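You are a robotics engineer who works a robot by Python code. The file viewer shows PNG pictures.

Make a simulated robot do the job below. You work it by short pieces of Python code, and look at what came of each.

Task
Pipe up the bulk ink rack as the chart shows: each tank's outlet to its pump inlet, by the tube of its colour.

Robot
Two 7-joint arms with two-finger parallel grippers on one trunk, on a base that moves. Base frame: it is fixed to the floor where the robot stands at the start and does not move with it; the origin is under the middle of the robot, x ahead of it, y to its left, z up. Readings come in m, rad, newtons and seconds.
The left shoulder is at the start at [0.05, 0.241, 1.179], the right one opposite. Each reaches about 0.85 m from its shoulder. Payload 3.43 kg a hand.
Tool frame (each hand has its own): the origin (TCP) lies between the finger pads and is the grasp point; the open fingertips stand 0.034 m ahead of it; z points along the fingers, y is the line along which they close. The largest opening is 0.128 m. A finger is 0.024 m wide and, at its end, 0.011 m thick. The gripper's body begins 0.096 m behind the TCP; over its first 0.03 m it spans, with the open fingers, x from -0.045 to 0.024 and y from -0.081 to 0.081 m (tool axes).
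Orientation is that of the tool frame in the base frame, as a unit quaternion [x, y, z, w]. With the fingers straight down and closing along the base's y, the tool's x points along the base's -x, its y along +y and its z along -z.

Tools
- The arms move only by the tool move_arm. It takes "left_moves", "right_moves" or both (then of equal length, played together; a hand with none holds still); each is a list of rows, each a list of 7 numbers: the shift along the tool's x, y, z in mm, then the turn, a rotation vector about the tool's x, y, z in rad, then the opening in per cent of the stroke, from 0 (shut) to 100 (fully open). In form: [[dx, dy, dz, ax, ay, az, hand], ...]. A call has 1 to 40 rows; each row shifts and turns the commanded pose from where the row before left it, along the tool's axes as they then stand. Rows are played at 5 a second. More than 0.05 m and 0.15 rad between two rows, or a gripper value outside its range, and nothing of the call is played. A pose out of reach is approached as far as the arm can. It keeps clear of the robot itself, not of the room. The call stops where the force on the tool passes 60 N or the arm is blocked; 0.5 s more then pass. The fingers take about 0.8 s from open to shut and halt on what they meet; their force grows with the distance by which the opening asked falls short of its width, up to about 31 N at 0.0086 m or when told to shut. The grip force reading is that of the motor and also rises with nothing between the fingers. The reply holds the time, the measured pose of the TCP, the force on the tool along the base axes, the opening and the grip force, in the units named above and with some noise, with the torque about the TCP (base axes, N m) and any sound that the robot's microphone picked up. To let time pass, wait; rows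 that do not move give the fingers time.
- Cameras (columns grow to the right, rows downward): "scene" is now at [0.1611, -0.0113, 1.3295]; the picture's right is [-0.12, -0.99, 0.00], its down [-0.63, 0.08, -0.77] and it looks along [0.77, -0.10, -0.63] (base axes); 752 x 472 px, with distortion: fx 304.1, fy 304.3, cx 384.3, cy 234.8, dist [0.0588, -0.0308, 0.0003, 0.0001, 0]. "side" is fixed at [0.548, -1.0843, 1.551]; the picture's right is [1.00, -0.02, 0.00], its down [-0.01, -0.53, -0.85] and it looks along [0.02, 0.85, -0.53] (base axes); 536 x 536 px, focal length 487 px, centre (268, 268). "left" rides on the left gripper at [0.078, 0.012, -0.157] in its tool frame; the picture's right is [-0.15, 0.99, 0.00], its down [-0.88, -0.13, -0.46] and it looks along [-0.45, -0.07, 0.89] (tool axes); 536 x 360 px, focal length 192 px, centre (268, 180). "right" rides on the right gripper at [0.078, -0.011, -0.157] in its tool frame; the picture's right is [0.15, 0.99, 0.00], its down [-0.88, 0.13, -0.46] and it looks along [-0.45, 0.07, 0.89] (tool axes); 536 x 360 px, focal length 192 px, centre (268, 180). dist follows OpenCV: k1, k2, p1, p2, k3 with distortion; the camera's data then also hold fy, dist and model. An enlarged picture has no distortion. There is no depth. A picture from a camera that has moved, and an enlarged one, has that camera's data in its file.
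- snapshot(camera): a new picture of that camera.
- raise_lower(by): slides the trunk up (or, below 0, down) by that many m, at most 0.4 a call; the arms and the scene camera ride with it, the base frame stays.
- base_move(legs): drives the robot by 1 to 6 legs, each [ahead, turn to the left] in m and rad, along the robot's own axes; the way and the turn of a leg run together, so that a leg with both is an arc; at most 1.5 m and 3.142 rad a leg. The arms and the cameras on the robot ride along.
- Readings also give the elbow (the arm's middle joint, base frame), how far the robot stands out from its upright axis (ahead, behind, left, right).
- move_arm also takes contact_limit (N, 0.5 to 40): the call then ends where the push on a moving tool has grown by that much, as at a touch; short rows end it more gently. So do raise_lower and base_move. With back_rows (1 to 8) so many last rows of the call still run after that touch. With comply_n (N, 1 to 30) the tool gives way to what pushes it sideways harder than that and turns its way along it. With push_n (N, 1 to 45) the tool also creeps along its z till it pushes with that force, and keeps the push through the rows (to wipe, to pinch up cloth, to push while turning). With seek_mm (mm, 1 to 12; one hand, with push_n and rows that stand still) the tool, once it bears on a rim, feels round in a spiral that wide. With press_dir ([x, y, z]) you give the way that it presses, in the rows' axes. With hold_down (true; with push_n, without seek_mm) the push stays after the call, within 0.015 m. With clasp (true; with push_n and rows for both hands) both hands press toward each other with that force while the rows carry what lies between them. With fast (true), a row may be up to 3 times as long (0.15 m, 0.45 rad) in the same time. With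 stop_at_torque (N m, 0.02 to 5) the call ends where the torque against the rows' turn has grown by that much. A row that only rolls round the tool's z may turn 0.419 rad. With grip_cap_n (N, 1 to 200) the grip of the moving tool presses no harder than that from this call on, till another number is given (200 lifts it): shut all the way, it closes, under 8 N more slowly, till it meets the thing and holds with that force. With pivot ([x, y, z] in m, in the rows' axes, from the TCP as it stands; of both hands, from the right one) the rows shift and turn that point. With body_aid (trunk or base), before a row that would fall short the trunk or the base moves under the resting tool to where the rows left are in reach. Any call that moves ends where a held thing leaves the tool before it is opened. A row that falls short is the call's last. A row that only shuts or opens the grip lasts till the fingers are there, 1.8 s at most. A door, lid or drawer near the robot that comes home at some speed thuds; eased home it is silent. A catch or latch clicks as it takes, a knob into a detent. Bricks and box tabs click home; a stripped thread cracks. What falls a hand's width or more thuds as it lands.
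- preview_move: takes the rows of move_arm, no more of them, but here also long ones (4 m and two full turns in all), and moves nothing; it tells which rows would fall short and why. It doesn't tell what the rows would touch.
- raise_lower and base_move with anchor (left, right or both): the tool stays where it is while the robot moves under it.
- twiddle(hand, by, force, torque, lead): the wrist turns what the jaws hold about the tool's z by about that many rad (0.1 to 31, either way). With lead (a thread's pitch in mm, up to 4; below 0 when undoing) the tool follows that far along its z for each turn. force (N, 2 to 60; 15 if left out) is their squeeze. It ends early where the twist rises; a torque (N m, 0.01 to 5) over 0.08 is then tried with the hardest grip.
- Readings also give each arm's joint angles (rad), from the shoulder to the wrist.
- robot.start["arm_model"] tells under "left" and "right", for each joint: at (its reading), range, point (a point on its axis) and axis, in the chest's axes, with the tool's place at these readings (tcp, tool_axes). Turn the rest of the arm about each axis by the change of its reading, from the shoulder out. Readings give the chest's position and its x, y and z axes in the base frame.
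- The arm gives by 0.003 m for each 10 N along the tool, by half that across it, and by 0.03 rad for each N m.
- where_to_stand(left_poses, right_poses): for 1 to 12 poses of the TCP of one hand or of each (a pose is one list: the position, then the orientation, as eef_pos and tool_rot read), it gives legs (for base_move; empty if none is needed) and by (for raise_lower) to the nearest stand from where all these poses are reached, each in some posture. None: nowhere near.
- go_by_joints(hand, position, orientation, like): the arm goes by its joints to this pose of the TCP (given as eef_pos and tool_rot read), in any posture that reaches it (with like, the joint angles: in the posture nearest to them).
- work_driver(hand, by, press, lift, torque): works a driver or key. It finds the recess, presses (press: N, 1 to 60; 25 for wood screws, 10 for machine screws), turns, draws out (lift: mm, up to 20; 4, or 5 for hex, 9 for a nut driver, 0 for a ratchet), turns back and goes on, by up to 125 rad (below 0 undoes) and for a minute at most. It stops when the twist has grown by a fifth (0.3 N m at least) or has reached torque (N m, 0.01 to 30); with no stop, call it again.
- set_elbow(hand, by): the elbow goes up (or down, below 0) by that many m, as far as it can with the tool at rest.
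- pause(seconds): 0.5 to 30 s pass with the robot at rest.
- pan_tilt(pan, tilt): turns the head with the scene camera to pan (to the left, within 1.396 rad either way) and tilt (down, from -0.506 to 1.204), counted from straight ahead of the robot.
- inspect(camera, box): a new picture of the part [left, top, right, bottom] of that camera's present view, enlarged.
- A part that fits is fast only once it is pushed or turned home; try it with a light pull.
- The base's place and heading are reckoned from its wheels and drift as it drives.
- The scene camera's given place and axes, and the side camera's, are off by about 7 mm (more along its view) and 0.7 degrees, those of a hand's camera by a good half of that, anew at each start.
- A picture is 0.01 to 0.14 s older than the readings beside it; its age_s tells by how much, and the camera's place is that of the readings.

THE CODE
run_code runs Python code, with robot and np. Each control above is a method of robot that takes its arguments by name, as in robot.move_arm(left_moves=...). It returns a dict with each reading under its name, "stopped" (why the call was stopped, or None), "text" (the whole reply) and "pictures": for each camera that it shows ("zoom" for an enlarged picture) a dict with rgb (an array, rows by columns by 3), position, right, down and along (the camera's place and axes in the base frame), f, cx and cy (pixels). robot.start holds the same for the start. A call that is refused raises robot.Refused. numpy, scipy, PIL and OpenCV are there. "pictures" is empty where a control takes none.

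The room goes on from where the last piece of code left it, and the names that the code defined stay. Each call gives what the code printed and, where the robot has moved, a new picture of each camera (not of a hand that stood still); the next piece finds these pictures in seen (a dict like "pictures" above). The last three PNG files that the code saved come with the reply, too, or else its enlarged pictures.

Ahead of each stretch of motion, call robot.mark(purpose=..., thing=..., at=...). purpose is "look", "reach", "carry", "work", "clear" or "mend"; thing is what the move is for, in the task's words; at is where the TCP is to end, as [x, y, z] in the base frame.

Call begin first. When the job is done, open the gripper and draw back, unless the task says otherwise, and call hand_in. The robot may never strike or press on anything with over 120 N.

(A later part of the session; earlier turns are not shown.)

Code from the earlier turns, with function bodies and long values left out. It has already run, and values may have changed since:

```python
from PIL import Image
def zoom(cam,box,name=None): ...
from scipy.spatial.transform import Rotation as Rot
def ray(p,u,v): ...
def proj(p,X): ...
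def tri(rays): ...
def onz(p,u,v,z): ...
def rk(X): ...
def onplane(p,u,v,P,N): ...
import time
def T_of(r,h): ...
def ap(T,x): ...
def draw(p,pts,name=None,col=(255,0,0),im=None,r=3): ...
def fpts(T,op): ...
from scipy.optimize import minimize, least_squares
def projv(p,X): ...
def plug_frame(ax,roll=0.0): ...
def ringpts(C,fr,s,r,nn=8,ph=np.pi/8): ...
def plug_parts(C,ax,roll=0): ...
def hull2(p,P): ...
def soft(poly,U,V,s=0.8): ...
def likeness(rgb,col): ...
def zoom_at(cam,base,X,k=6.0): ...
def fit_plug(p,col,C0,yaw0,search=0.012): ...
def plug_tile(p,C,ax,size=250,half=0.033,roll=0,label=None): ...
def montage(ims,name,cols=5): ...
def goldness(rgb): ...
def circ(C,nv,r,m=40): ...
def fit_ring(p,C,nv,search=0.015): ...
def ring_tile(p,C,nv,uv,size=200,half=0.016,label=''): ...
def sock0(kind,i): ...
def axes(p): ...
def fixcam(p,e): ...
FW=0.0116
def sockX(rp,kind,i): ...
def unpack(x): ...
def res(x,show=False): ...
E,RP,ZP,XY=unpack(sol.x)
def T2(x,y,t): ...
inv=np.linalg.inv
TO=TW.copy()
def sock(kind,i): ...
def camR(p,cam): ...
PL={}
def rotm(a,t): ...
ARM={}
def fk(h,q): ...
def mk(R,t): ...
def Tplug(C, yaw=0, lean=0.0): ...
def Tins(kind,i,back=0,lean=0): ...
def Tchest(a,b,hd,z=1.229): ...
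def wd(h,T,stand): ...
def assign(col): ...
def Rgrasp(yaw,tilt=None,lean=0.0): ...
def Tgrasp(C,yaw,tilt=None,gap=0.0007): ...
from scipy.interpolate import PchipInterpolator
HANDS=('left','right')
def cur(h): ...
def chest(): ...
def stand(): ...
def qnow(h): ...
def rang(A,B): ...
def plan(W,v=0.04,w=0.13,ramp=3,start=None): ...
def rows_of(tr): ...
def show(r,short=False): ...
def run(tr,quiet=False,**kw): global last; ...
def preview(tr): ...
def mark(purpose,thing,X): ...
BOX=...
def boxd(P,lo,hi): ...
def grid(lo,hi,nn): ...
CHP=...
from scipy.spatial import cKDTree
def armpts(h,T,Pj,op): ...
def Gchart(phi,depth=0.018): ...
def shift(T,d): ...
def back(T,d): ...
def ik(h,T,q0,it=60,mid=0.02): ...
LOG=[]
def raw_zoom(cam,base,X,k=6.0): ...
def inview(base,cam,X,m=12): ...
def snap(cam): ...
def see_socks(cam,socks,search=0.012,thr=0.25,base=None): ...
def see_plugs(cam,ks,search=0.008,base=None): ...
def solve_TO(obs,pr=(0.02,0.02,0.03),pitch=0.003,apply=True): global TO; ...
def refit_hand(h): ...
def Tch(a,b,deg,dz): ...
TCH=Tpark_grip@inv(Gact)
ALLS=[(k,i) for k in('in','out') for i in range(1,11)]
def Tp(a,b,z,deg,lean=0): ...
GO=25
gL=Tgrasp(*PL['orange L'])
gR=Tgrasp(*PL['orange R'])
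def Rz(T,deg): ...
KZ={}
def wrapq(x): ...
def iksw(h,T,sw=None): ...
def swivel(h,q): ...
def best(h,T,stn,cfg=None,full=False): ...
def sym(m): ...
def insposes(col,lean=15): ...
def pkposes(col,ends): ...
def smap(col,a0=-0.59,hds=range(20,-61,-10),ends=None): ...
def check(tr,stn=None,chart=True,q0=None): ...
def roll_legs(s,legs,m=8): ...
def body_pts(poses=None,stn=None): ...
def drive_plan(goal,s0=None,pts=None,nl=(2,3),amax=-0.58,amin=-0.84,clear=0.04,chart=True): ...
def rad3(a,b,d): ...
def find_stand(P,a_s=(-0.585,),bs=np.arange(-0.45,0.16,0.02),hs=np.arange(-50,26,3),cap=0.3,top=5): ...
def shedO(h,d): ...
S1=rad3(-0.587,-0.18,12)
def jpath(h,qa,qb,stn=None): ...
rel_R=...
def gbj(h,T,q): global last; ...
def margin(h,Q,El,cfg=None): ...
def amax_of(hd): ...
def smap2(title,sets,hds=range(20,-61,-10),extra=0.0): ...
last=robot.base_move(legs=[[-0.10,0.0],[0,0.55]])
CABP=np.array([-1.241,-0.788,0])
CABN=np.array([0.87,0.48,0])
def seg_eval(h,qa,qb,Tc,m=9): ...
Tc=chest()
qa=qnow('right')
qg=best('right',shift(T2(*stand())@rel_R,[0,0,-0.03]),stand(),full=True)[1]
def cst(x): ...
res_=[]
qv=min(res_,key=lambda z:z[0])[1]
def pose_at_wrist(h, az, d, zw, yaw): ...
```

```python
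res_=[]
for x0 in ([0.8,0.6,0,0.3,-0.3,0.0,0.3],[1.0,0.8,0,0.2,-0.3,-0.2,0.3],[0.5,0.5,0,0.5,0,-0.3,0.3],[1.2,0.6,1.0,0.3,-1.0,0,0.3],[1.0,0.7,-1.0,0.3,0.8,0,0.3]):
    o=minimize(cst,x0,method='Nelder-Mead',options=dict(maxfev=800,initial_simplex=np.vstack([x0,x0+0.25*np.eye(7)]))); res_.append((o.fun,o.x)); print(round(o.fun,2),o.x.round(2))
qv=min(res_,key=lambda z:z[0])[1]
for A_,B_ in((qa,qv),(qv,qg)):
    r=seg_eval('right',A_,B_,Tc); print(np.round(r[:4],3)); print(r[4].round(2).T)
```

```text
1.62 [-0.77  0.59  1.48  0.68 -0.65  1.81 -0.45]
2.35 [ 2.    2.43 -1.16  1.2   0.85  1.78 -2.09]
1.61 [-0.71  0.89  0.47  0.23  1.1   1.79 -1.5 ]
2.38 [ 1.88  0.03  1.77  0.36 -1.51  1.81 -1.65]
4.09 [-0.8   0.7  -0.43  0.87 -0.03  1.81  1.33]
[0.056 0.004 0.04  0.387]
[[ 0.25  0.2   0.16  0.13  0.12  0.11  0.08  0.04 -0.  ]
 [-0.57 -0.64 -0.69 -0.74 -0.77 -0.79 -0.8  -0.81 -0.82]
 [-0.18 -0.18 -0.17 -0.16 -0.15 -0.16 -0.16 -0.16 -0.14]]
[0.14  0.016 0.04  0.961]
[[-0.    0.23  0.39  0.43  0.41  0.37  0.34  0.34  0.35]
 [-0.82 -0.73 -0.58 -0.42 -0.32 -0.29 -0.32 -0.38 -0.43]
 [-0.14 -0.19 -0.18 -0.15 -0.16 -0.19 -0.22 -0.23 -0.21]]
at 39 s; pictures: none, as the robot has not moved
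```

```python
LA,LR=armpts('left',inv(Tc)@cur('left'),fk('left',qnow('left'))[1],25); LT=cKDTree(LA)
def seg_eval(h,qa,qb,Tc,m=9):
    Ps=[];cl=np.full(4,9.)
    for f in np.linspace(0,1,m):
        Tq,P,_=fk(h,qa*(1-f)+qb*f); A,rad=armpts(h,Tq,P,100); Ps.append(Tq[:3,3]); Aw=A@Tc[:3,:3].T+Tc[:3,3]
        cl=np.minimum(cl,[(boxd(A[5:],[-0.28,-0.2,-0.7],[0.17,0.2,0.45])-rad[5:]).min()+0.05,(boxd(Aw,*BOX['table'])-rad).min()-0.05,((Aw-CABP)@CABN-rad).min()-0.12,(LT.query(A)[0]-rad).min()-0.1])
    Ps=np.array(Ps); v=Ps[-1]-Ps[0]; Lg=np.linalg.norm(v); u=v/Lg; d=Ps-Ps[0]
    return np.linalg.norm(d-np.clip(d@u,0,Lg)[:,None]*u,axis=1).max(),min(Ps[0,2],Ps[-1,2])-Ps[:,2].min(),cl.min(),np.linalg.norm(np.diff(Ps,axis=0),axis=1).sum(),Ps,cl
res_=[]
for goalrel in ([0.36,-0.47,1.03],[0.38,-0.55,1.04]):
  for sw in (60,90):
    Xg=mk(rel_R[:3,:3],np.array(goalrel)-[0,0,1.229]); r=iksw('right',Xg,np.radians(sw)); m=(r[0][:,5]>0)&(r[0][:,0]>0.4)
    if not m.any(): continue
    qg=r[0][m][0]
    for x0 in ([-0.71,0.89,0.47,0.23,1.1,1.79,-1.5],[-0.3,0.7,0.8,0.4,0,1.5,-0.5]):
        o=minimize(cst,x0,method='Nelder-Mead',options=dict(maxfev=600,initial_simplex=np.vstack([x0,x0+0.25*np.eye(7)]))); res_.append((o.fun,o.x,qg)); print(goalrel,sw,round(o.fun,2),o.x.round(2),qg.round(2))
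_,qv,qg=min(res_,key=lambda z:z[0])
for A_,B_ in((qa,qv),(qv,qg)):
    r=seg_eval('right',A_,B_,Tc,15); print(np.round(r[:4],3),r[5]); print(r[4][::2].round(2).T)
```

```text
Traceback (most recent call last):
  File "code51", line 17, in <module>
    o=minimize(cst,x0,method='Nelder-Mead',options=dict(maxfev=600,initial_simplex=np.vstack([x0,x0+0.25*np.eye(7)]))); res_.append((o.fun,o.x,qg)); print(goalrel,sw,round(o.fun,2),o.x.round(2),qg.round(2))
  File "code48", line 15, in cst
    dev,sink,cl,Lg,_=seg_eval('right',A_,B_,Tc,7); c+=Lg+0.05*np.abs(A_-B_).max()+20*max(0,dev-0.15)+20*max(0,sink-0.03)+20*max(0,0.04-cl)
    ^^^^^^^^^^^^^^^^
ValueError: too many values to unpack (expected 5)
at 39 s; pictures: none, as the robot has not moved
```

```python
def cst(x):
    c=0
    for A_,B_ in((qa,x),(x,qg)):
        dev,sink,cl,Lg=seg_eval('right',A_,B_,Tc,8)[:4]; c+=Lg+0.05*np.abs(A_-B_).max()+20*max(0,dev-0.16)+20*max(0,sink-0.03)+20*max(0,0.04-cl)
    return c+5*np.maximum(0,np.r_[ARM['right']['rng'][:,0]+0.2-x,x-ARM['right']['rng'][:,1]+0.2]).sum()
res_=[]
for goalrel in ([0.36,-0.47,1.03],[0.38,-0.55,1.04]):
  for sw in (60,90):
    Xg=mk(rel_R[:3,:3],np.array(goalrel)-[0,0,1.229]); r=iksw('right',Xg,np.radians(sw)); m=(r[0][:,5]>0)&(r[0][:,0]>0.4)
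    if not m.any(): continue
    qg=r[0][m][0]
    for x0 in ([-0.71,0.89,0.47,0.23,1.1,1.79,-1.5],[-0.3,0.7,0.8,0.4,0,1.5,-0.5]):
        o=minimize(cst,x0,method='Nelder-Mead',options=dict(maxfev=500,initial_simplex=np.vstack([x0,x0+0.25*np.eye(7)]))); res_.append((o.fun,o.x,qg)); print(goalrel,sw,round(o.fun,2),o.x.round(2),qg.round(2))
_,qv,qg=min(res_,key=lambda z:z[0])
for A_,B_ in((qa,qv),(qv,qg)):
    r=seg_eval('right',A_,B_,Tc,15); print(np.round(r[:4],3),r[5]); print(r[4][::2].round(2).T)
```

```text
[0.36, -0.47, 1.03] 90 1.4 [-0.24  1.07  0.42  0.24  0.65  1.81 -1.82] [ 1.85  1.43 -1.79  2.01 -1.74  1.82 -0.84]
[0.36, -0.47, 1.03] 90 1.38 [-0.3   0.9   0.47  0.31  0.54  1.81 -0.64] [ 1.85  1.43 -1.79  2.01 -1.74  1.82 -0.84]
[0.38, -0.55, 1.04] 90 1.4 [-0.23  1.14  0.13  0.24  0.64  1.8  -1.56] [ 2.07  1.46 -2.    1.76 -1.79  1.76 -1.12]
[0.38, -0.55, 1.04] 90 1.36 [-0.09  1.07  0.47  0.24  0.35  1.81 -0.87] [ 2.07  1.46 -2.    1.76 -1.79  1.76 -1.12]
[0.155 0.    0.04  0.545] [0.1036 0.2192 0.0404 0.0649]
[[ 0.25  0.17  0.12  0.1   0.13  0.19  0.24  0.24]
 [-0.57 -0.64 -0.7  -0.73 -0.75 -0.76 -0.77 -0.77]
 [-0.18 -0.16 -0.11 -0.04  0.01  0.02 -0.02 -0.09]]
[0.151 0.001 0.04  0.604] [0.233  0.1145 0.0404 0.1477]
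[[ 0.24  0.39  0.45  0.46  0.45  0.42  0.4   0.38]
 [-0.77 -0.66 -0.54 -0.46 -0.44 -0.46 -0.51 -0.55]
 [-0.09 -0.07 -0.08 -0.1  -0.14 -0.17 -0.19 -0.19]]
at 39 s; pictures: none, as the robot has not moved
```

```python
try:
    gbj('right',chest()@fk('right',qv)[0],qv)
    if not last['stopped']: gbj('right',chest()@fk('right',qg)[0],qg)
except robot.Refused as e: print('refused',e)
```

```text
refused it found no way there; nothing moved
at 39 s; pictures: scene, side
```

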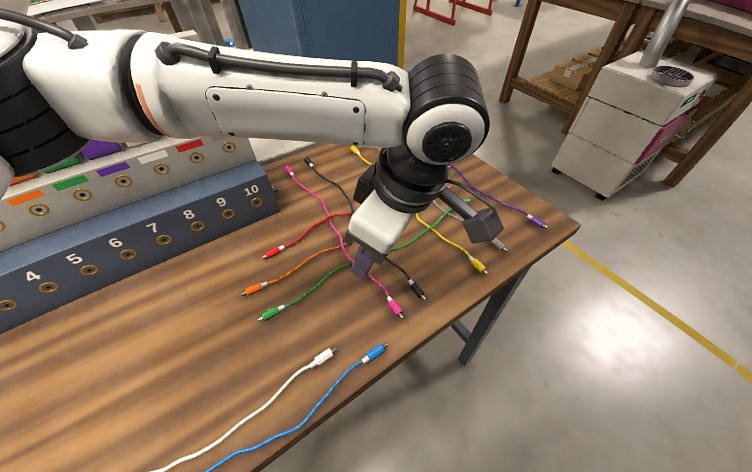

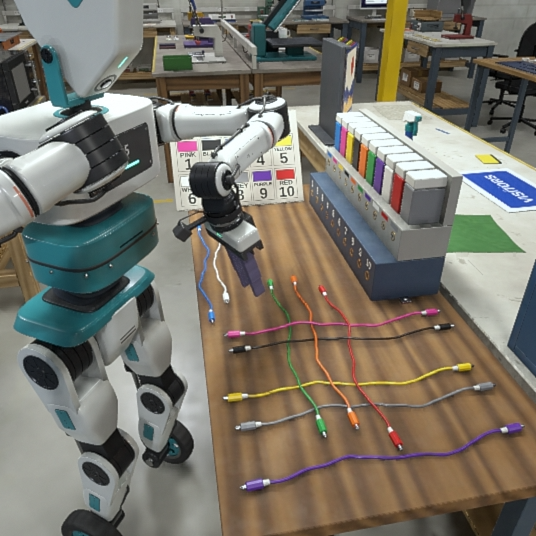

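```python
def dev_sync(Ps):
    f=np.linspace(0,1,len(Ps))[:,None]; return np.linalg.norm(Ps-(Ps[0]*(1-f)+Ps[-1]*f),axis=1).max()
print([dev_sync(seg_eval('right',A_,B_,Tc,15)[4]).round(3) for A_,B_ in((qa,qv),(qv,qg))])
lo_,hi_=ARM['right']['rng'][:,0]+0.25,ARM['right']['rng'][:,1]-0.25; lo_[3]=0.55
def cst2(x):
    c=0; Qs=[qa,x[:7],x[7:],qg]
    for A_,B_ in zip(Qs[:-1],Qs[1:]):
        dev,sink,cl,Lg,Ps,_=seg_eval('right',A_,B_,Tc,6); c+=Lg+0.03*np.linalg.norm(A_-B_)+200*max(0,dev_sync(Ps)-0.12)**2+200*max(0,sink-0.015)**2+200*max(0,0.05-cl)**2
    return c
t0=time.time()
x0=np.clip(np.r_[qa*0.3+qv*0.7,qv*0.7+qg*0.3],np.r_[lo_,lo_],np.r_[hi_,hi_])
o=minimize(cst2,x0,method='L-BFGS-B',bounds=list(zip(np.r_[lo_,lo_],np.r_[hi_,hi_])),options=dict(maxiter=60,eps=1e-3))
Qs=[qa,o.x[:7],o.x[7:],qg]; print(time.time()-t0,np.round(Qs,2))
for A_,B_ in zip(Qs[:-1],Qs[1:]):
    r=seg_eval('right',A_,B_,Tc,15); print(np.round(r[:4],3),dev_sync(r[4]).round(3),r[5]); print(r[4][::2].round(2).T)
```

```text
[np.float64(0.196), np.float64(0.273)]
23.296348333358765 [[ 2.    0.08  1.67  1.91  1.2   1.31  1.22]
 [ 0.74  0.43  0.99  0.55  0.22  1.76  0.55]
 [-0.39  1.43  0.72  0.55 -0.77  1.76  0.02]
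 [ 2.07  1.46 -2.    1.76 -1.79  1.76 -1.12]]
[0.119 0.    0.044 0.336] 0.121 [0.1036 0.1185 0.1876 0.0437]
[[ 0.25  0.22  0.19  0.19  0.2   0.23  0.28  0.33]
 [-0.57 -0.61 -0.64 -0.67 -0.69 -0.7  -0.7  -0.69]
 [-0.18 -0.17 -0.14 -0.11 -0.08 -0.06 -0.06 -0.09]]
[0.057 0.    0.055 0.165] 0.069 [0.1404 0.1185 0.0552 0.1104]
[[ 0.33  0.31  0.31  0.32  0.33  0.34  0.35  0.34]
 [-0.69 -0.7  -0.71 -0.7  -0.7  -0.69 -0.69 -0.7 ]
 [-0.09 -0.07 -0.05 -0.04 -0.04 -0.06 -0.09 -0.12]]
[0.021 0.009 0.064 0.192] 0.077 [0.2542 0.1652 0.0636 0.1477]
[[ 0.34  0.37  0.39  0.39  0.39  0.39  0.39  0.38]
 [-0.7  -0.65 -0.61 -0.58 -0.56 -0.55 -0.55 -0.55]
 [-0.12 -0.15 -0.17 -0.19 -0.2  -0.2  -0.2  -0.19]]
at 39 s; pictures: none, as the robot has not moved
```

```python
try:
    for q_ in Qs[1:]:
        gbj('right',chest()@fk('right',q_)[0],q_)
        if last['stopped'] or np.abs(qnow('right')-q_).max()>0.5: print('off plan'); break
except robot.Refused as e: print('refused',e)
```

```text
refused it found no way there; nothing moved
at 39 s; pictures: scene, side
```

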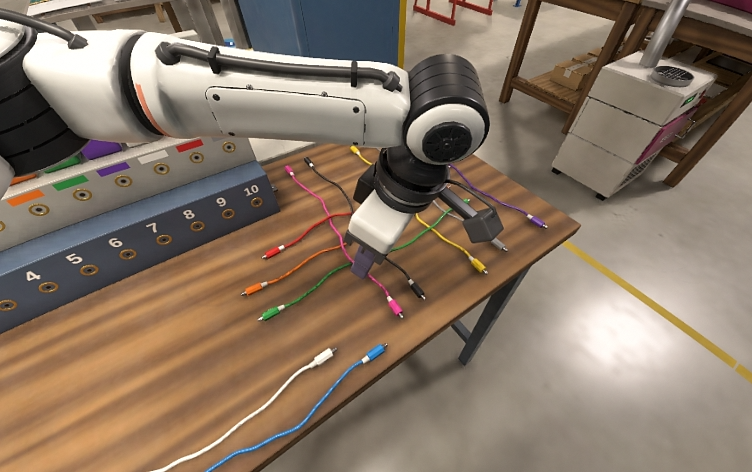

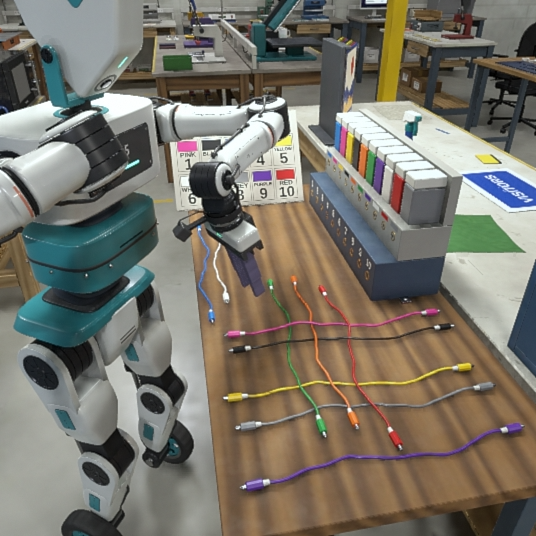

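```python
Tc=chest(); Qp=PchipInterpolator([0,1,1.8,3],np.array(Qs))
path=[cur('right')]+[Tc@fk('right',Qp(s))[0] for s in np.linspace(0,3,31)[1:]]
print('rotation',sum(rang(a,b) for a,b in zip(path[:-1],path[1:])))
Dm=T2(*stand())@inv(T2(*S1))
test=[Dm@shift(gR,[0,0,0.05]),Dm@Tp(-0.15,-0.35,1.0,-60),Dm@Tins('in',7,0.05,np.radians(15))]
preview({'right':[(T,100) for T in path]});
preview({'right':[(T,100) for T in path+test]});
To=TO@Tc@fk('right',Qs[1])[0]; print(robot.where_to_stand(right_poses=[[*To[:3,3],*Rot.from_matrix(To[:3,:3]).as_quat()]])['text'])
```

```text
rotation 8.523171922901545
preview 30 rows: every row is in reach
preview 33 rows: right hand would fall short: row 33 (row 33: the arm would meet the other arm; short by 0.274 m and 0.838 rad; the last pose is in reach with the trunk moved by -0.25 m; with body_aid the robot looks for a place from which the rows are in reach)
legs: [[0.0, -0.785], [0.1061, 0.0], [0.0, 0.785]]
by: -0.1
at 39 s; pictures: scene, side
```

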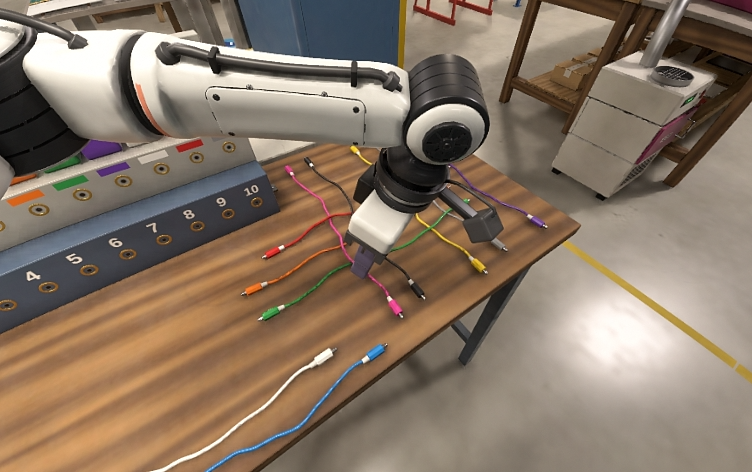

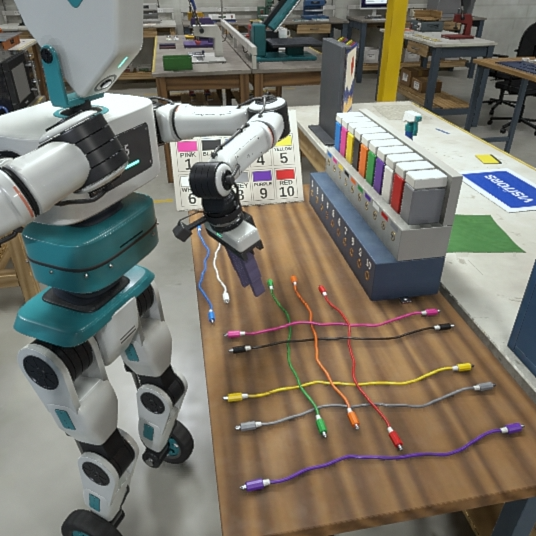

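```python
Lh=cur('left'); Lout=Dm@Tp(-0.12,0.12,1.08,10)
r=preview({'right':[(T,100) for T in path+test],'left':[(Lh,25)]*31+[(Lout,25)]*3})
if 'every row' in r['text']:
    dense=[Tc@fk('right',Qp(s))[0] for s in np.linspace(0,3,400)]; c=np.r_[0,np.cumsum([max(rang(a,b)/0.25,np.linalg.norm(a[:3,3]-b[:3,3])/0.04) for a,b in zip(dense[:-1],dense[1:])])]
    sp=np.minimum(1,np.minimum(np.arange(1,41),np.arange(40,0,-1))/3); ss=np.interp(np.cumsum(sp)/sp.sum()*c[-1],c,np.linspace(0,3,400))
    tr={'right':[(cur('right'),100)]+[(Tc@fk('right',Qp(s))[0],100-75*(k+1)/40) for k,s in enumerate(ss)]}
    if 'every row' in preview(tr)['text']: run(tr,fast=True)
```

```text
preview 33 rows: every row is in reach
preview 40 rows: every row is in reach
t 48.1 stopped: None stand [ -0.6414  -0.0333 -32.7678] chest z 1.2249
  left [-0.2904 -0.2479  1.0148] F [0.0625 0.3951 0.1   ] M [ 0.0276  0.0463 -0.03  ] open 0.0327 grip 0.0 q [ 1.7   0.09 -1.66  1.68  1.53 -1.74  2.61] elbow [-0.205 -0.023  1.267]
  right [-0.6225 -0.7035  1.0384] F [ 0.1613  0.3795 -0.9   ] M [ 0.0016  0.0099 -0.01  ] open 0.0319 grip 0.0 q [ 0.72  1.38 -0.48  1.77 -1.97  1.97 -1.19] elbow [-0.844 -0.551  1.186]
at 48 s; pictures: scene, right, side
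```

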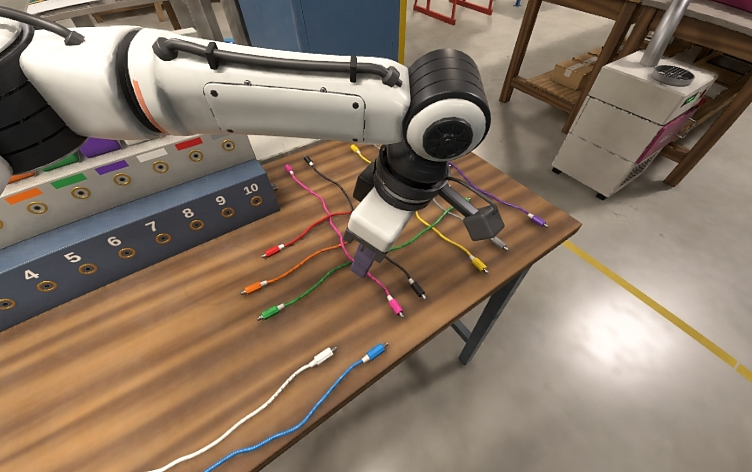

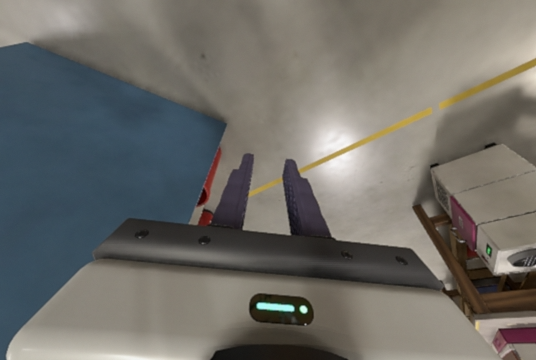

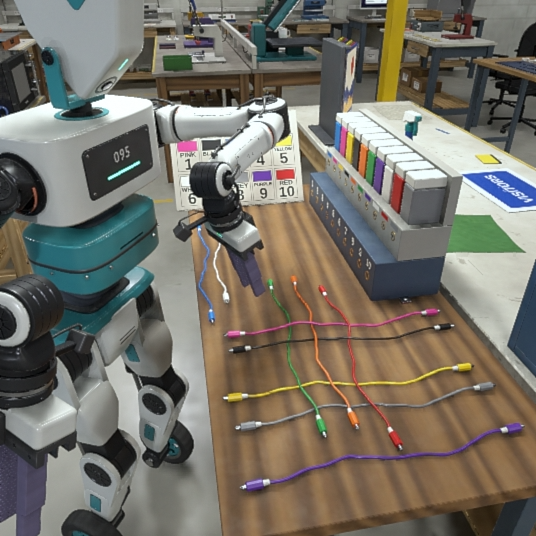

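```python
def drive_plan(goal,s0=None,pts=None,nl=(2,3),amin=-0.86,clear=0.04,chart=True,extra=None):
    s0=stand() if s0 is None else s0; A,r=pts or body_pts()
    if extra is not None: A=np.vstack([A,extra]); r=np.r_[r,np.zeros(len(extra))]
    tree=cKDTree(CHP@TCH[:3,:3].T+TCH[:3,3]); rng=np.random.default_rng(0)
    def clr(S):
        c,s=np.cos(S[:,2:3]),np.sin(S[:,2:3]); P=np.stack([S[:,:1]+c*A[:,0]-s*A[:,1],S[:,1:2]+s*A[:,0]+c*A[:,1],np.tile(A[:,2],(len(S),1))],-1).reshape(-1,3); rr=np.tile(r,len(S))
        d=np.minimum(np.minimum(boxd(P,*BOX['base']),boxd(P,*BOX['tanks'])),(P-CABP)@CABN-0.08)
        if chart: d=np.minimum(d,tree.query(P)[0])
        return (d-rr).reshape(len(S),-1).min(1)
    slack=max(0,s0[0]-amax_of(s0[2]),goal[0]-amax_of(goal[2]))+1e-4; sols=[]
    for N in nl:
        def cost(x): L=x.reshape(-1,2); return np.sqrt((L[:,0]/0.22)**2+(L[:,1]/0.6)**2+0.01).sum()+0.7*N
        def ineq(x): S=roll_legs(s0,x.reshape(-1,2),6); return np.r_[amax_of(S[:,2])+slack-S[:,0],S[:,0]-amin]
        cons=[dict(type='eq',fun=lambda x:roll_legs(s0,x.reshape(-1,2),1)[-1]-goal),dict(type='ineq',fun=ineq)]
        for t in range(24):
            o=minimize(cost,(rng.normal(size=(N,2))*[0.2,0.7]).ravel(),constraints=cons,method='SLSQP',options=dict(maxiter=80))
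            if o.success: sols.append((o.fun,o.x.reshape(-1,2)))
    sols.sort(key=lambda z:z[0]); prev=-1
    for c,L in sols:
        if c-prev<0.01: continue
        prev=c; S=roll_legs(s0,L); m=clr(S).min()
        if m>clear: print('legs',L.round(3).tolist(),'cost %.1f clear %.3f'%(c,m),'a',S[:,0].min().round(2),S[:,0].max().round(3),'b',S[:,1].min().round(2),S[:,1].max().round(2),'hd',np.degrees([S[:,2].min(),S[:,2].max()]).round()); return L
        print('  rejected',L.round(2).tolist(),round(c,1),round(m,3))
def drive(L):
    global last
    last=robot.base_move(legs=[[float(a),float(b)] for a,b in L if abs(a)>0.002 or abs(b)>0.004]); show(last,True); return not last['stopped']
def localize(socks=None,plugs=(),search=0.016,name='a.png',log=False):
    base=snap('scene'); ob,t1=see_socks('scene',socks or [s for s in ALLS if s not in FILLED],search,0.3,base)
    pl,t2=see_plugs('scene',plugs,search,base); ob+=[('scene',p,PL[k][0],uv,k) for k,(C,y,p,uv) in pl.items()]
    x=solve_TO(ob); print('stand',stand()*[1,1,57.296])
    if name: montage(t1+t2,name,10)
    return ob
FILLED=set()
localize([('in',4),('in',6),('in',8),('in',10),('out',5),('out',8),('out',10)],['red L','orange L','green L','white R','blue R','pink near','pink far'])
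S1=rad3(-0.59,-0.18,11); L=drive_plan(S1,nl=(2,3,4))
```

```text
rack shift mm [1.6 3.9] deg 0.26 pitch 0.0025 res mm {'in4': [-0.5, 0.1], 'in6': [-0.2, 0.0], 'in8': [-0.1, 0.1], 'in10': [-0.2, 0.3], 'out5': [-0.0, -0.3], 'out8': [0.1, -0.1], 'out10': [0.0, 0.2], 'red L': [0.2, -0.3], 'orange L': [0.4, -0.0], 'green L': [-0.1, -0.1], 'white R': [-0.5, 0.2], 'blue R': [0.0, -0.1], 'pink near': [0.2, -0.3], 'pink far': [0.7, -0.0]}
stand [ -0.6431  -0.0344 -33.0257]
legs [[-0.115, -0.519], [0.211, -0.214], [0.07, 1.501]] cost 6.7 clear 0.095 a -0.72 -0.59 b -0.18 0.05 hd [-75.  11.]
at 48 s; pictures: a.png
```

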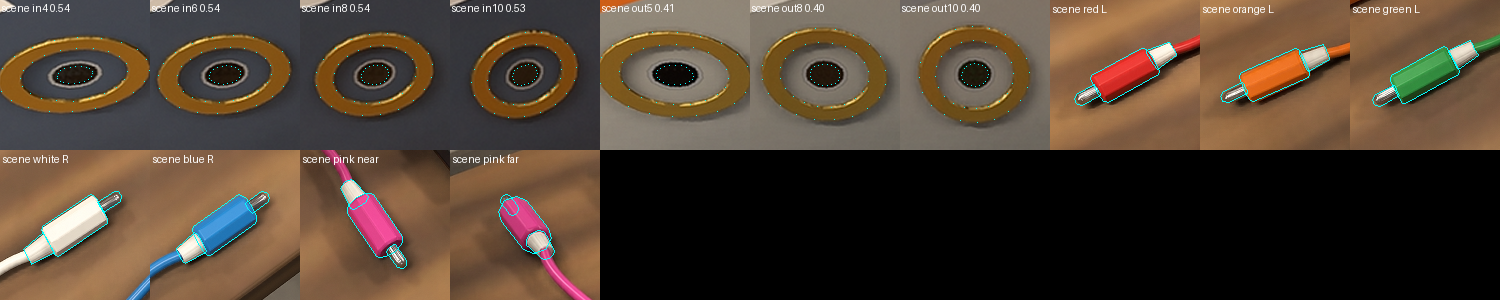

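```python
mark('reach','orange tube',gL[:3,3])
if drive(L):
    localize([('in',1),('in',2),('in',3),('in',4),('in',5),('in',9),('in',10),('out',2),('out',4),('out',10)],['blue R','white R','pink near','yellow near','grey near','orange R'])
```

```text
t 54.9 stopped: None stand [-0.5904 -0.1825 12.6965] chest z 1.2244
  left [-0.1914 -0.0835  1.0147] F [ 0.0826 -0.1148  0.8   ] M [0.0328 0.0149 0.    ] open 0.0327 grip 0.1 
  right [-0.1009 -0.6368  1.0387] F [1.1339 0.1193 0.3   ] M [-0.0032 -0.0197 -0.01  ] open 0.0319 grip 0.1 
rack shift mm [-1.9  7.4] deg 0.79 pitch 0.0010 res mm {'in1': [-0.1, -0.1], 'in2': [0.0, -0.1], 'in3': [-0.1, -0.0], 'in4': [0.1, -0.0], 'in5': [0.1, 0.1], 'in10': [-0.2, 0.1], 'blue R': [-0.1, 0.1], 'white R': [-0.4, -0.2], 'pink near': [0.2, -0.1], 'grey near': [0.5, -0.3], 'orange R': [0.0, 0.2]}
stand [-0.591  -0.1817 11.9028]
at 55 s; pictures: scene, right, left, side, a.png
```

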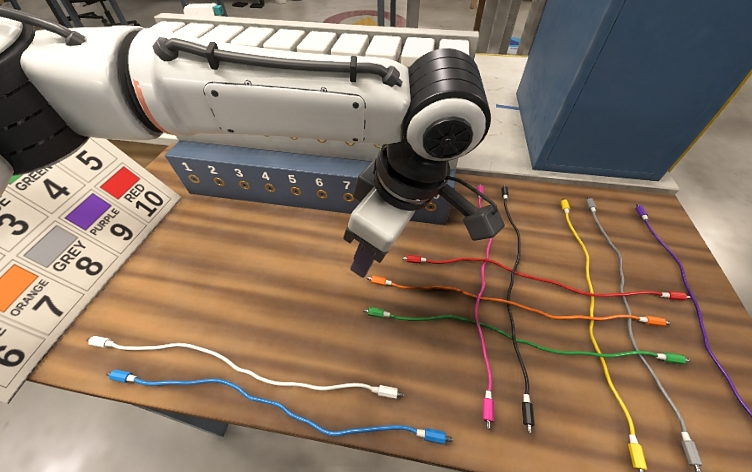

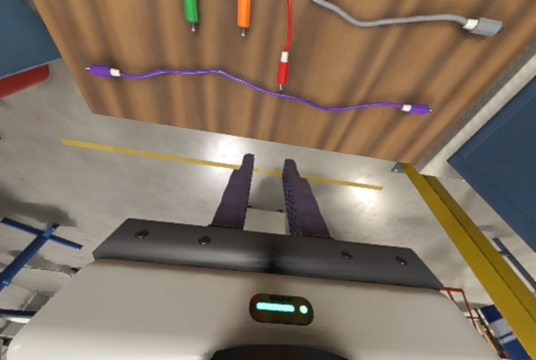

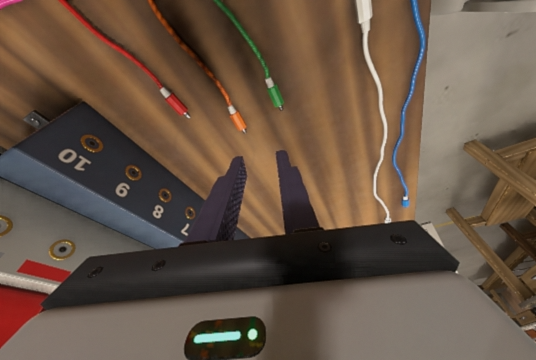

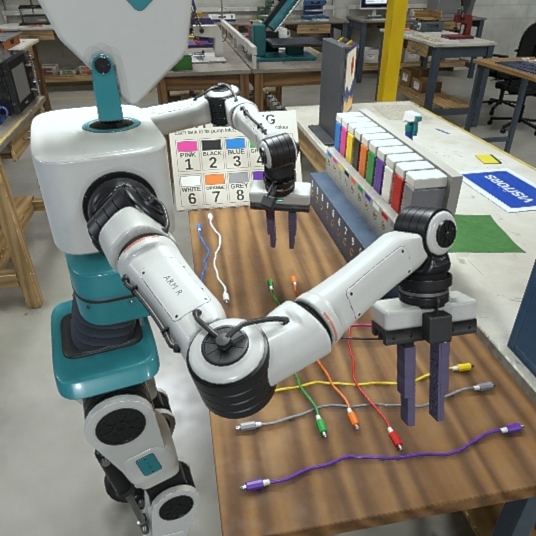

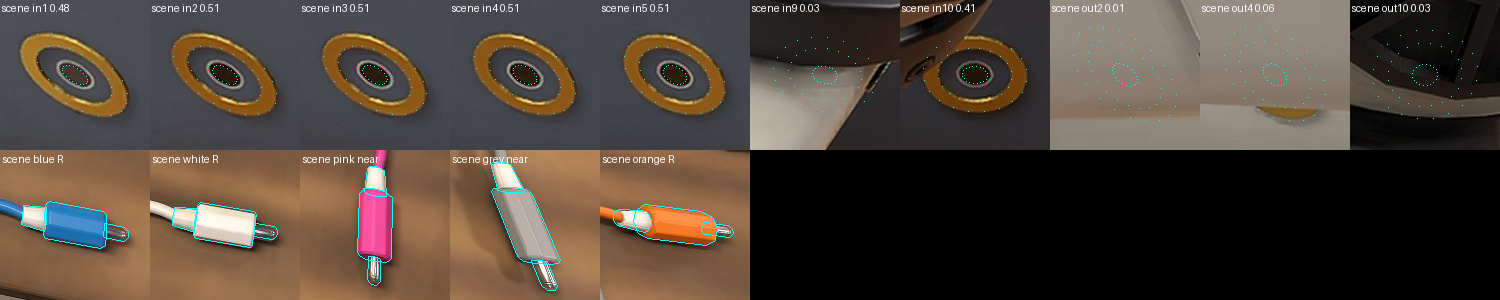

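```python
ob,t1=see_socks('left',[('in',8),('in',9),('in',10),('out',10),('out',9)],0.006,0.15); pl,t2=see_plugs('left',['red L','orange L','green L'],0.004); ob+=[('left',p,PL[k][0],uv,k) for k,(C,y,p,uv) in pl.items()]
pl,t3=see_plugs('right',['red R','purple far','purple near','grey far'],0.004); ob2=[('right',p,PL[k][0],uv,k) for k,(C,y,p,uv) in pl.items()]
solve_TO(ob,apply=False); solve_TO(ob2,apply=False); LOG.append(('B',TO.copy(),ob+ob2))
tr=plan({'left':[(shift(gL,[0,0,0.055]),GO),(shift(gL,[0,0,0.025]),GO)],'right':[(shift(gR,[0,0,0.055]),GO),(shift(gR,[0,0,0.025]),GO)]},v=0.035)
check(tr); r=preview(tr)
def hand_check(ks):
    out={};ts=[]
    for h,k in ks.items():
        pl,t=see_plugs(h,[k],0.004); C,y=pl[k][:2]; out[h]=(C,y); ts+=[plug_tile(camR(pl[k][2],h),C,[np.cos(y),np.sin(y),0],400,label=h+' '+k)]
        print(h,k,'hand camera minus map: mm',((C-PL[k][0])*1e3).round(1),'deg %.1f'%np.degrees(y-PL[k][1]))
    montage(ts,'a.png'); return out
if 'every row' in r['text']:
    run(tr); HC=hand_check({'left':'orange L','right':'orange R'})
    for h,g in(('left',gL),('right',gR)): print(h,'pose err',((cur(h)[:3,3]-g[:3,3]-[0,0,0.025])*1e3).round(1),rang(cur(h),g).round(4))
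```

```text
rack shift mm [-1.9  2. ] deg -0.15 pitch 0.0000 res mm {'in8': [-0.1, -0.8], 'in9': [0.2, -0.4], 'in10': [0.4, -0.0], 'out9': [0.9, -0.9], 'red L': [-0.5, -0.2], 'orange L': [-0.7, 0.1], 'green L': [-0.1, 0.6]}
rack shift mm [-2.8 -1. ] deg 0.13 pitch 0.0000 res mm {'red R': [-0.0, -0.4], 'purple far': [0.3, 0.3], 'purple near': [-0.5, 0.4], 'grey far': [0.1, 0.1]}
left 8 rows; margin 0.22 at 8, end 0.22; jump 0.09 q [ 1.59 -0.05 -1.78  1.38  1.5  -1.65  2.72] sw 100 {}
right 8 rows; margin 0.21 at 2, end 0.34; jump 0.33 q [ 1.49  1.35 -1.68  2.08 -1.87  1.66 -0.64] sw 95 {}
arm-arm 0.115 at 8
preview 8 rows: every row is in reach
t 57.5 stopped: None stand [-0.591  -0.1817 12.0174] chest z 1.224
  left [-0.1581 -0.1055  0.9438] F [-0.7529  0.3364  0.4   ] M [-0.0098  0.0017  0.01  ] open 0.0327 grip 0.0 q [ 1.56 -0.05 -1.74  1.39  1.46 -1.69  2.73] elbow [-0.282  0.09   1.218]
  right [-0.1579 -0.5245  0.9403] F [ 0.44   -0.3826  0.4   ] M [-0.0376  0.0168 -0.02  ] open 0.0319 grip 0.1 q [ 0.72  1.29 -0.83  2.09 -1.99  1.84 -0.71] elbow [-0.359 -0.682  1.159]
left orange L hand camera minus map: mm [-4.4  2.2  0. ] deg 0.3
right orange R hand camera minus map: mm [-2.  -2.2  0. ] deg 0.3
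Traceback (most recent call last):
  File "code60", line 15, in <module>
    for h,g in(('left',gL),('right',gR)): print(h,'pose err',((cur(h)[:3,3]-g[:3,3]-[0,0,0.025])*1e3).round(1),rang(cur(h),g).round(4))
                                                                                                               ^^^^^^^^^^^^^^^^^^^^
AttributeError: 'float' object has no attribute 'round'
at 58 s; pictures: scene, right, left, side, a.png
```

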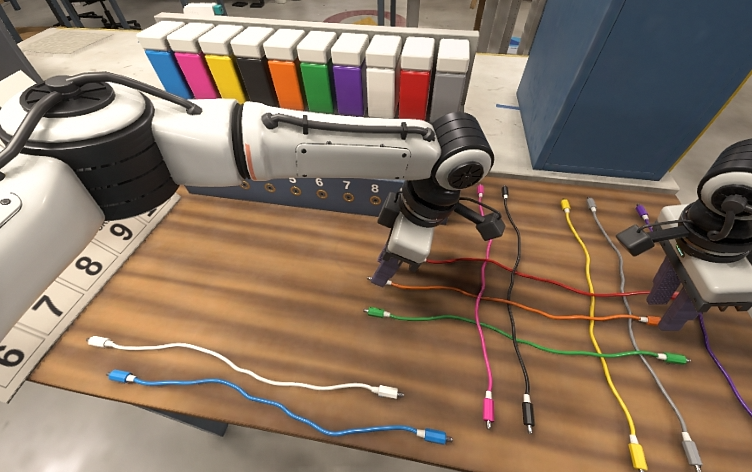

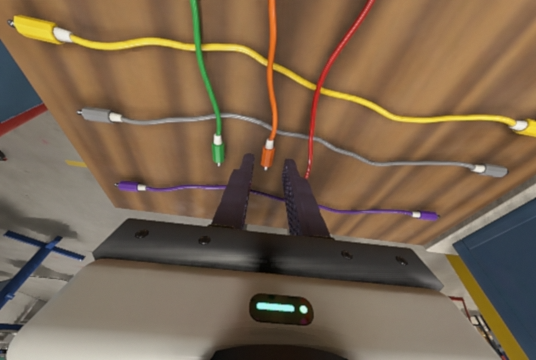

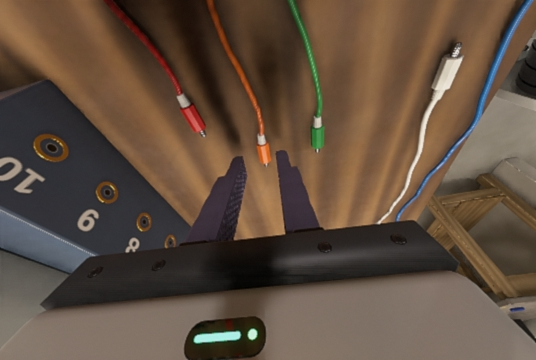

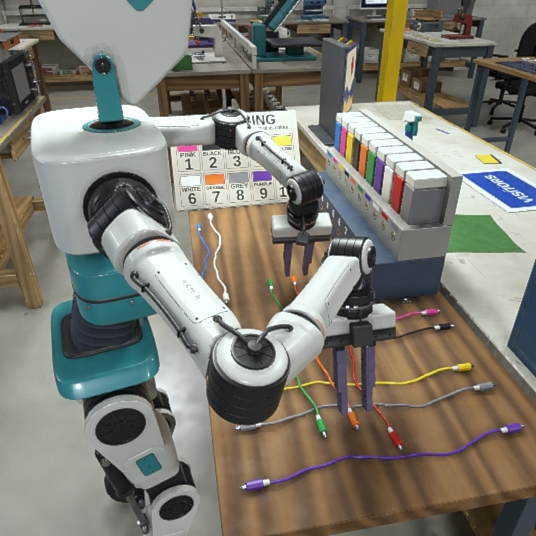

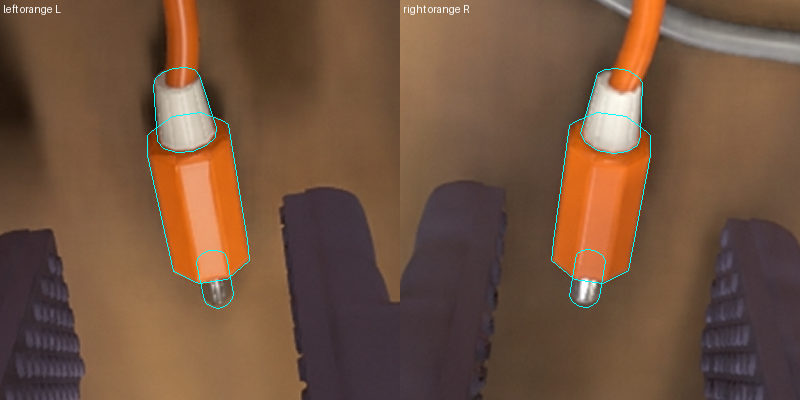

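```python
def moved_cam(q,D):
    q=dict(q); q['position']=ap(D,q['position'])
    for k in('right','down','along'): q[k]=D[:3,:3]@q[k]
    return q
def Dof(x,c): R=Rot.from_rotvec(x[3:]).as_matrix(); return mk(R,c+x[:3]-R@c)
def pnp(h,ob,sp=0.004,sr=0.008,verbose=True):
    c=cur(h)[:3,3]; Q=[camR(p,h) for _,p,_,_,_ in ob]
    def rs(x):
        D=Dof(x,c); r=[]
        for q,(_,p,X,uv,nm) in zip(Q,ob):
            qq=moved_cam(q,D); d=np.linalg.norm(X-qq['position']); r+=list((projv(qq,X)-uv)/(q['f']/((X-q['position'])@q['along']))/(0.0002+0.0006*d))
        return np.r_[r,x[:3]/sp,x[3:]/sr]
    s=least_squares(rs,np.zeros(6),x_scale=0.001,loss='soft_l1'); sd=np.sqrt(np.diag(inv(s.jac.T@s.jac)))
    if verbose: print(h,'true minus read: mm',(s.x[:3]*1e3).round(1),'+-',(sd[:3]*1e3).round(1),'mrad',(s.x[3:]*1e3).round(0),'res',{o[4]:r.round(1).tolist() for o,r in zip(ob,s.fun[:-6].reshape(-1,2))})
    return Dof(s.x,c)
def hand_obs(h,socks=(),plugs=(),search=0.007,thr=0.2):
    base=snap(h); ob,t1=see_socks(h,socks,search,thr,base); pl,t2=see_plugs(h,plugs,0.004,base)
    return ob+[(h,p,PL[k][0],uv,k) for k,(C,y,p,uv) in pl.items()],t1+t2
oL,tL=hand_obs('left',[('in',8),('in',9),('in',10)],['red L','orange L','green L','white R'])
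oR,tR=hand_obs('right',[],['green R','orange R','yellow near','grey near','grey far','purple near','purple far'])
DL=pnp('left',oL); DR=pnp('right',oR); montage(tL+tR,'a.png',7)
for h,g in(('left',gL),('right',gR)): print(h,'pose err',((cur(h)[:3,3]-g[:3,3]-[0,0,0.025])*1e3).round(1),round(rang(cur(h),g),4), 'fk vs read',((chest()@fk(h,qnow(h))[0])[:3,3]-cur(h)[:3,3])*1e3)
ob=localize([('in',5),('in',6),('in',7),('in',8)],['blue R','white R','white L','pink near','grey near','green L','green R','yellow far'],0.005,None)
p=camR(zoom('side',[255,235,325,305]),'side'); q=camR(zoom('side',[320,365,400,445]),'side')
montage([draw(p,fpts(cur('left'),last['left_opening'])),draw(q,fpts(cur('right'),last['right_opening']))],'b.png')
```

```text
left true minus read: mm [ 4.4 -2.2 -0.6] +- [0.4 0.4 0.2] mrad [3. 3. 6.] res {'in8': [-0.5, -0.7], 'in9': [0.1, -0.0], 'in10': [0.1, 0.5], 'red L': [0.4, -0.6], 'orange L': [-0.7, 0.7], 'green L': [0.8, 2.1], 'white R': [-0.3, -1.8]}
right true minus read: mm [2.2 2.3 0.6] +- [0.3 0.3 0.2] mrad [ 0.  1. -4.] res {'green R': [-0.2, -0.5], 'orange R': [-0.0, -0.8], 'yellow near': [-0.5, -0.7], 'grey near': [0.5, 0.6], 'grey far': [-0.1, 0.1], 'purple near': [0.9, 1.1], 'purple far': [-0.2, 0.6]}
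left pose err [ 0.9 -1.1  2.6] 0.0031 fk vs read [-1.9701 -0.3042 -1.1735]
right pose err [-0.5  1.2 -0.9] 0.0035 fk vs read [-1.2916 -1.9752 -1.2504]
rack shift mm [-0.2  0.3] deg 0.03 pitch 0.0009 res mm {'in5': [-0.0, -0.0], 'in6': [-0.0, 0.0], 'in7': [0.0, 0.1], 'in8': [-0.1, 0.1], 'blue R': [-0.1, 0.0], 'white R': [-0.4, -0.2], 'white L': [-1.0, -0.2], 'pink near': [0.3, -0.1], 'grey near': [0.4, -0.6], 'green L': [0.0, 0.1], 'green R': [0.0, -0.1], 'yellow far': [0.4, 0.4]}
stand [-0.5909 -0.1816 11.9855]
at 58 s; pictures: a.png, b.png
```

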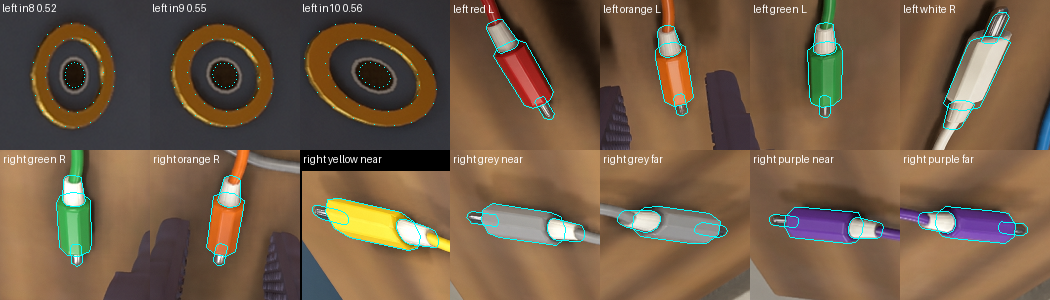

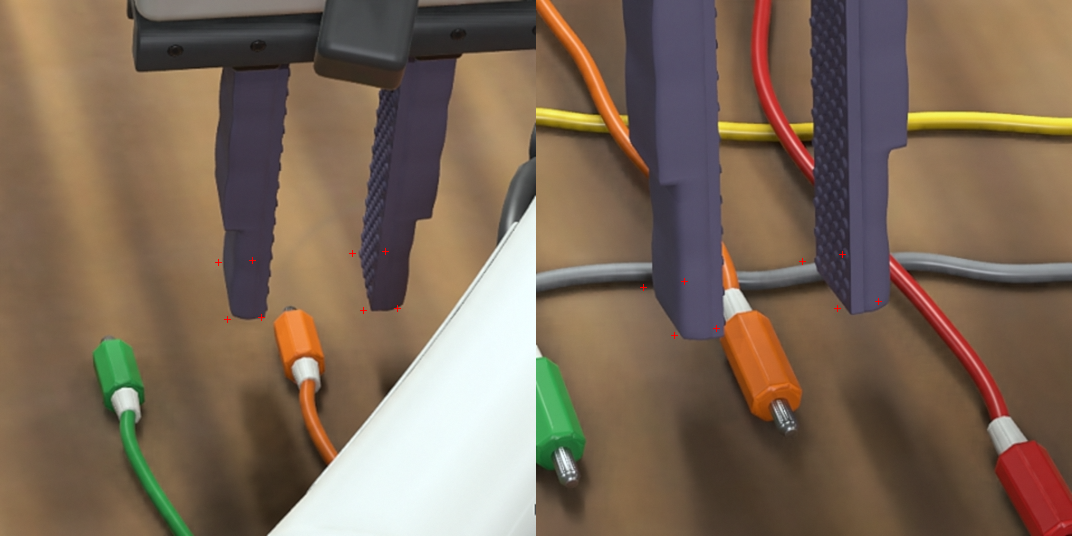

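```python
FB={}
for h in HANDS:
    p=zoom(h,[222,138,312,198]); FB[h]=(p,T_of(last,h),last[h+'_opening'])
    draw(fixcam(p,E[h]),[ap(T_of(last,h),[sx*FW,sy*(last[h+'_opening']/2+0.001),0.034]) for sx in(-1,1) for sy in(-1,1)],r=2).resize((1608,1080),Image.BICUBIC).save('a.png' if h=='left' else 'b.png')
LOG.append(('C',TO.copy(),oL+oR))
```

```text
at 58 s; pictures: a.png, b.png
```

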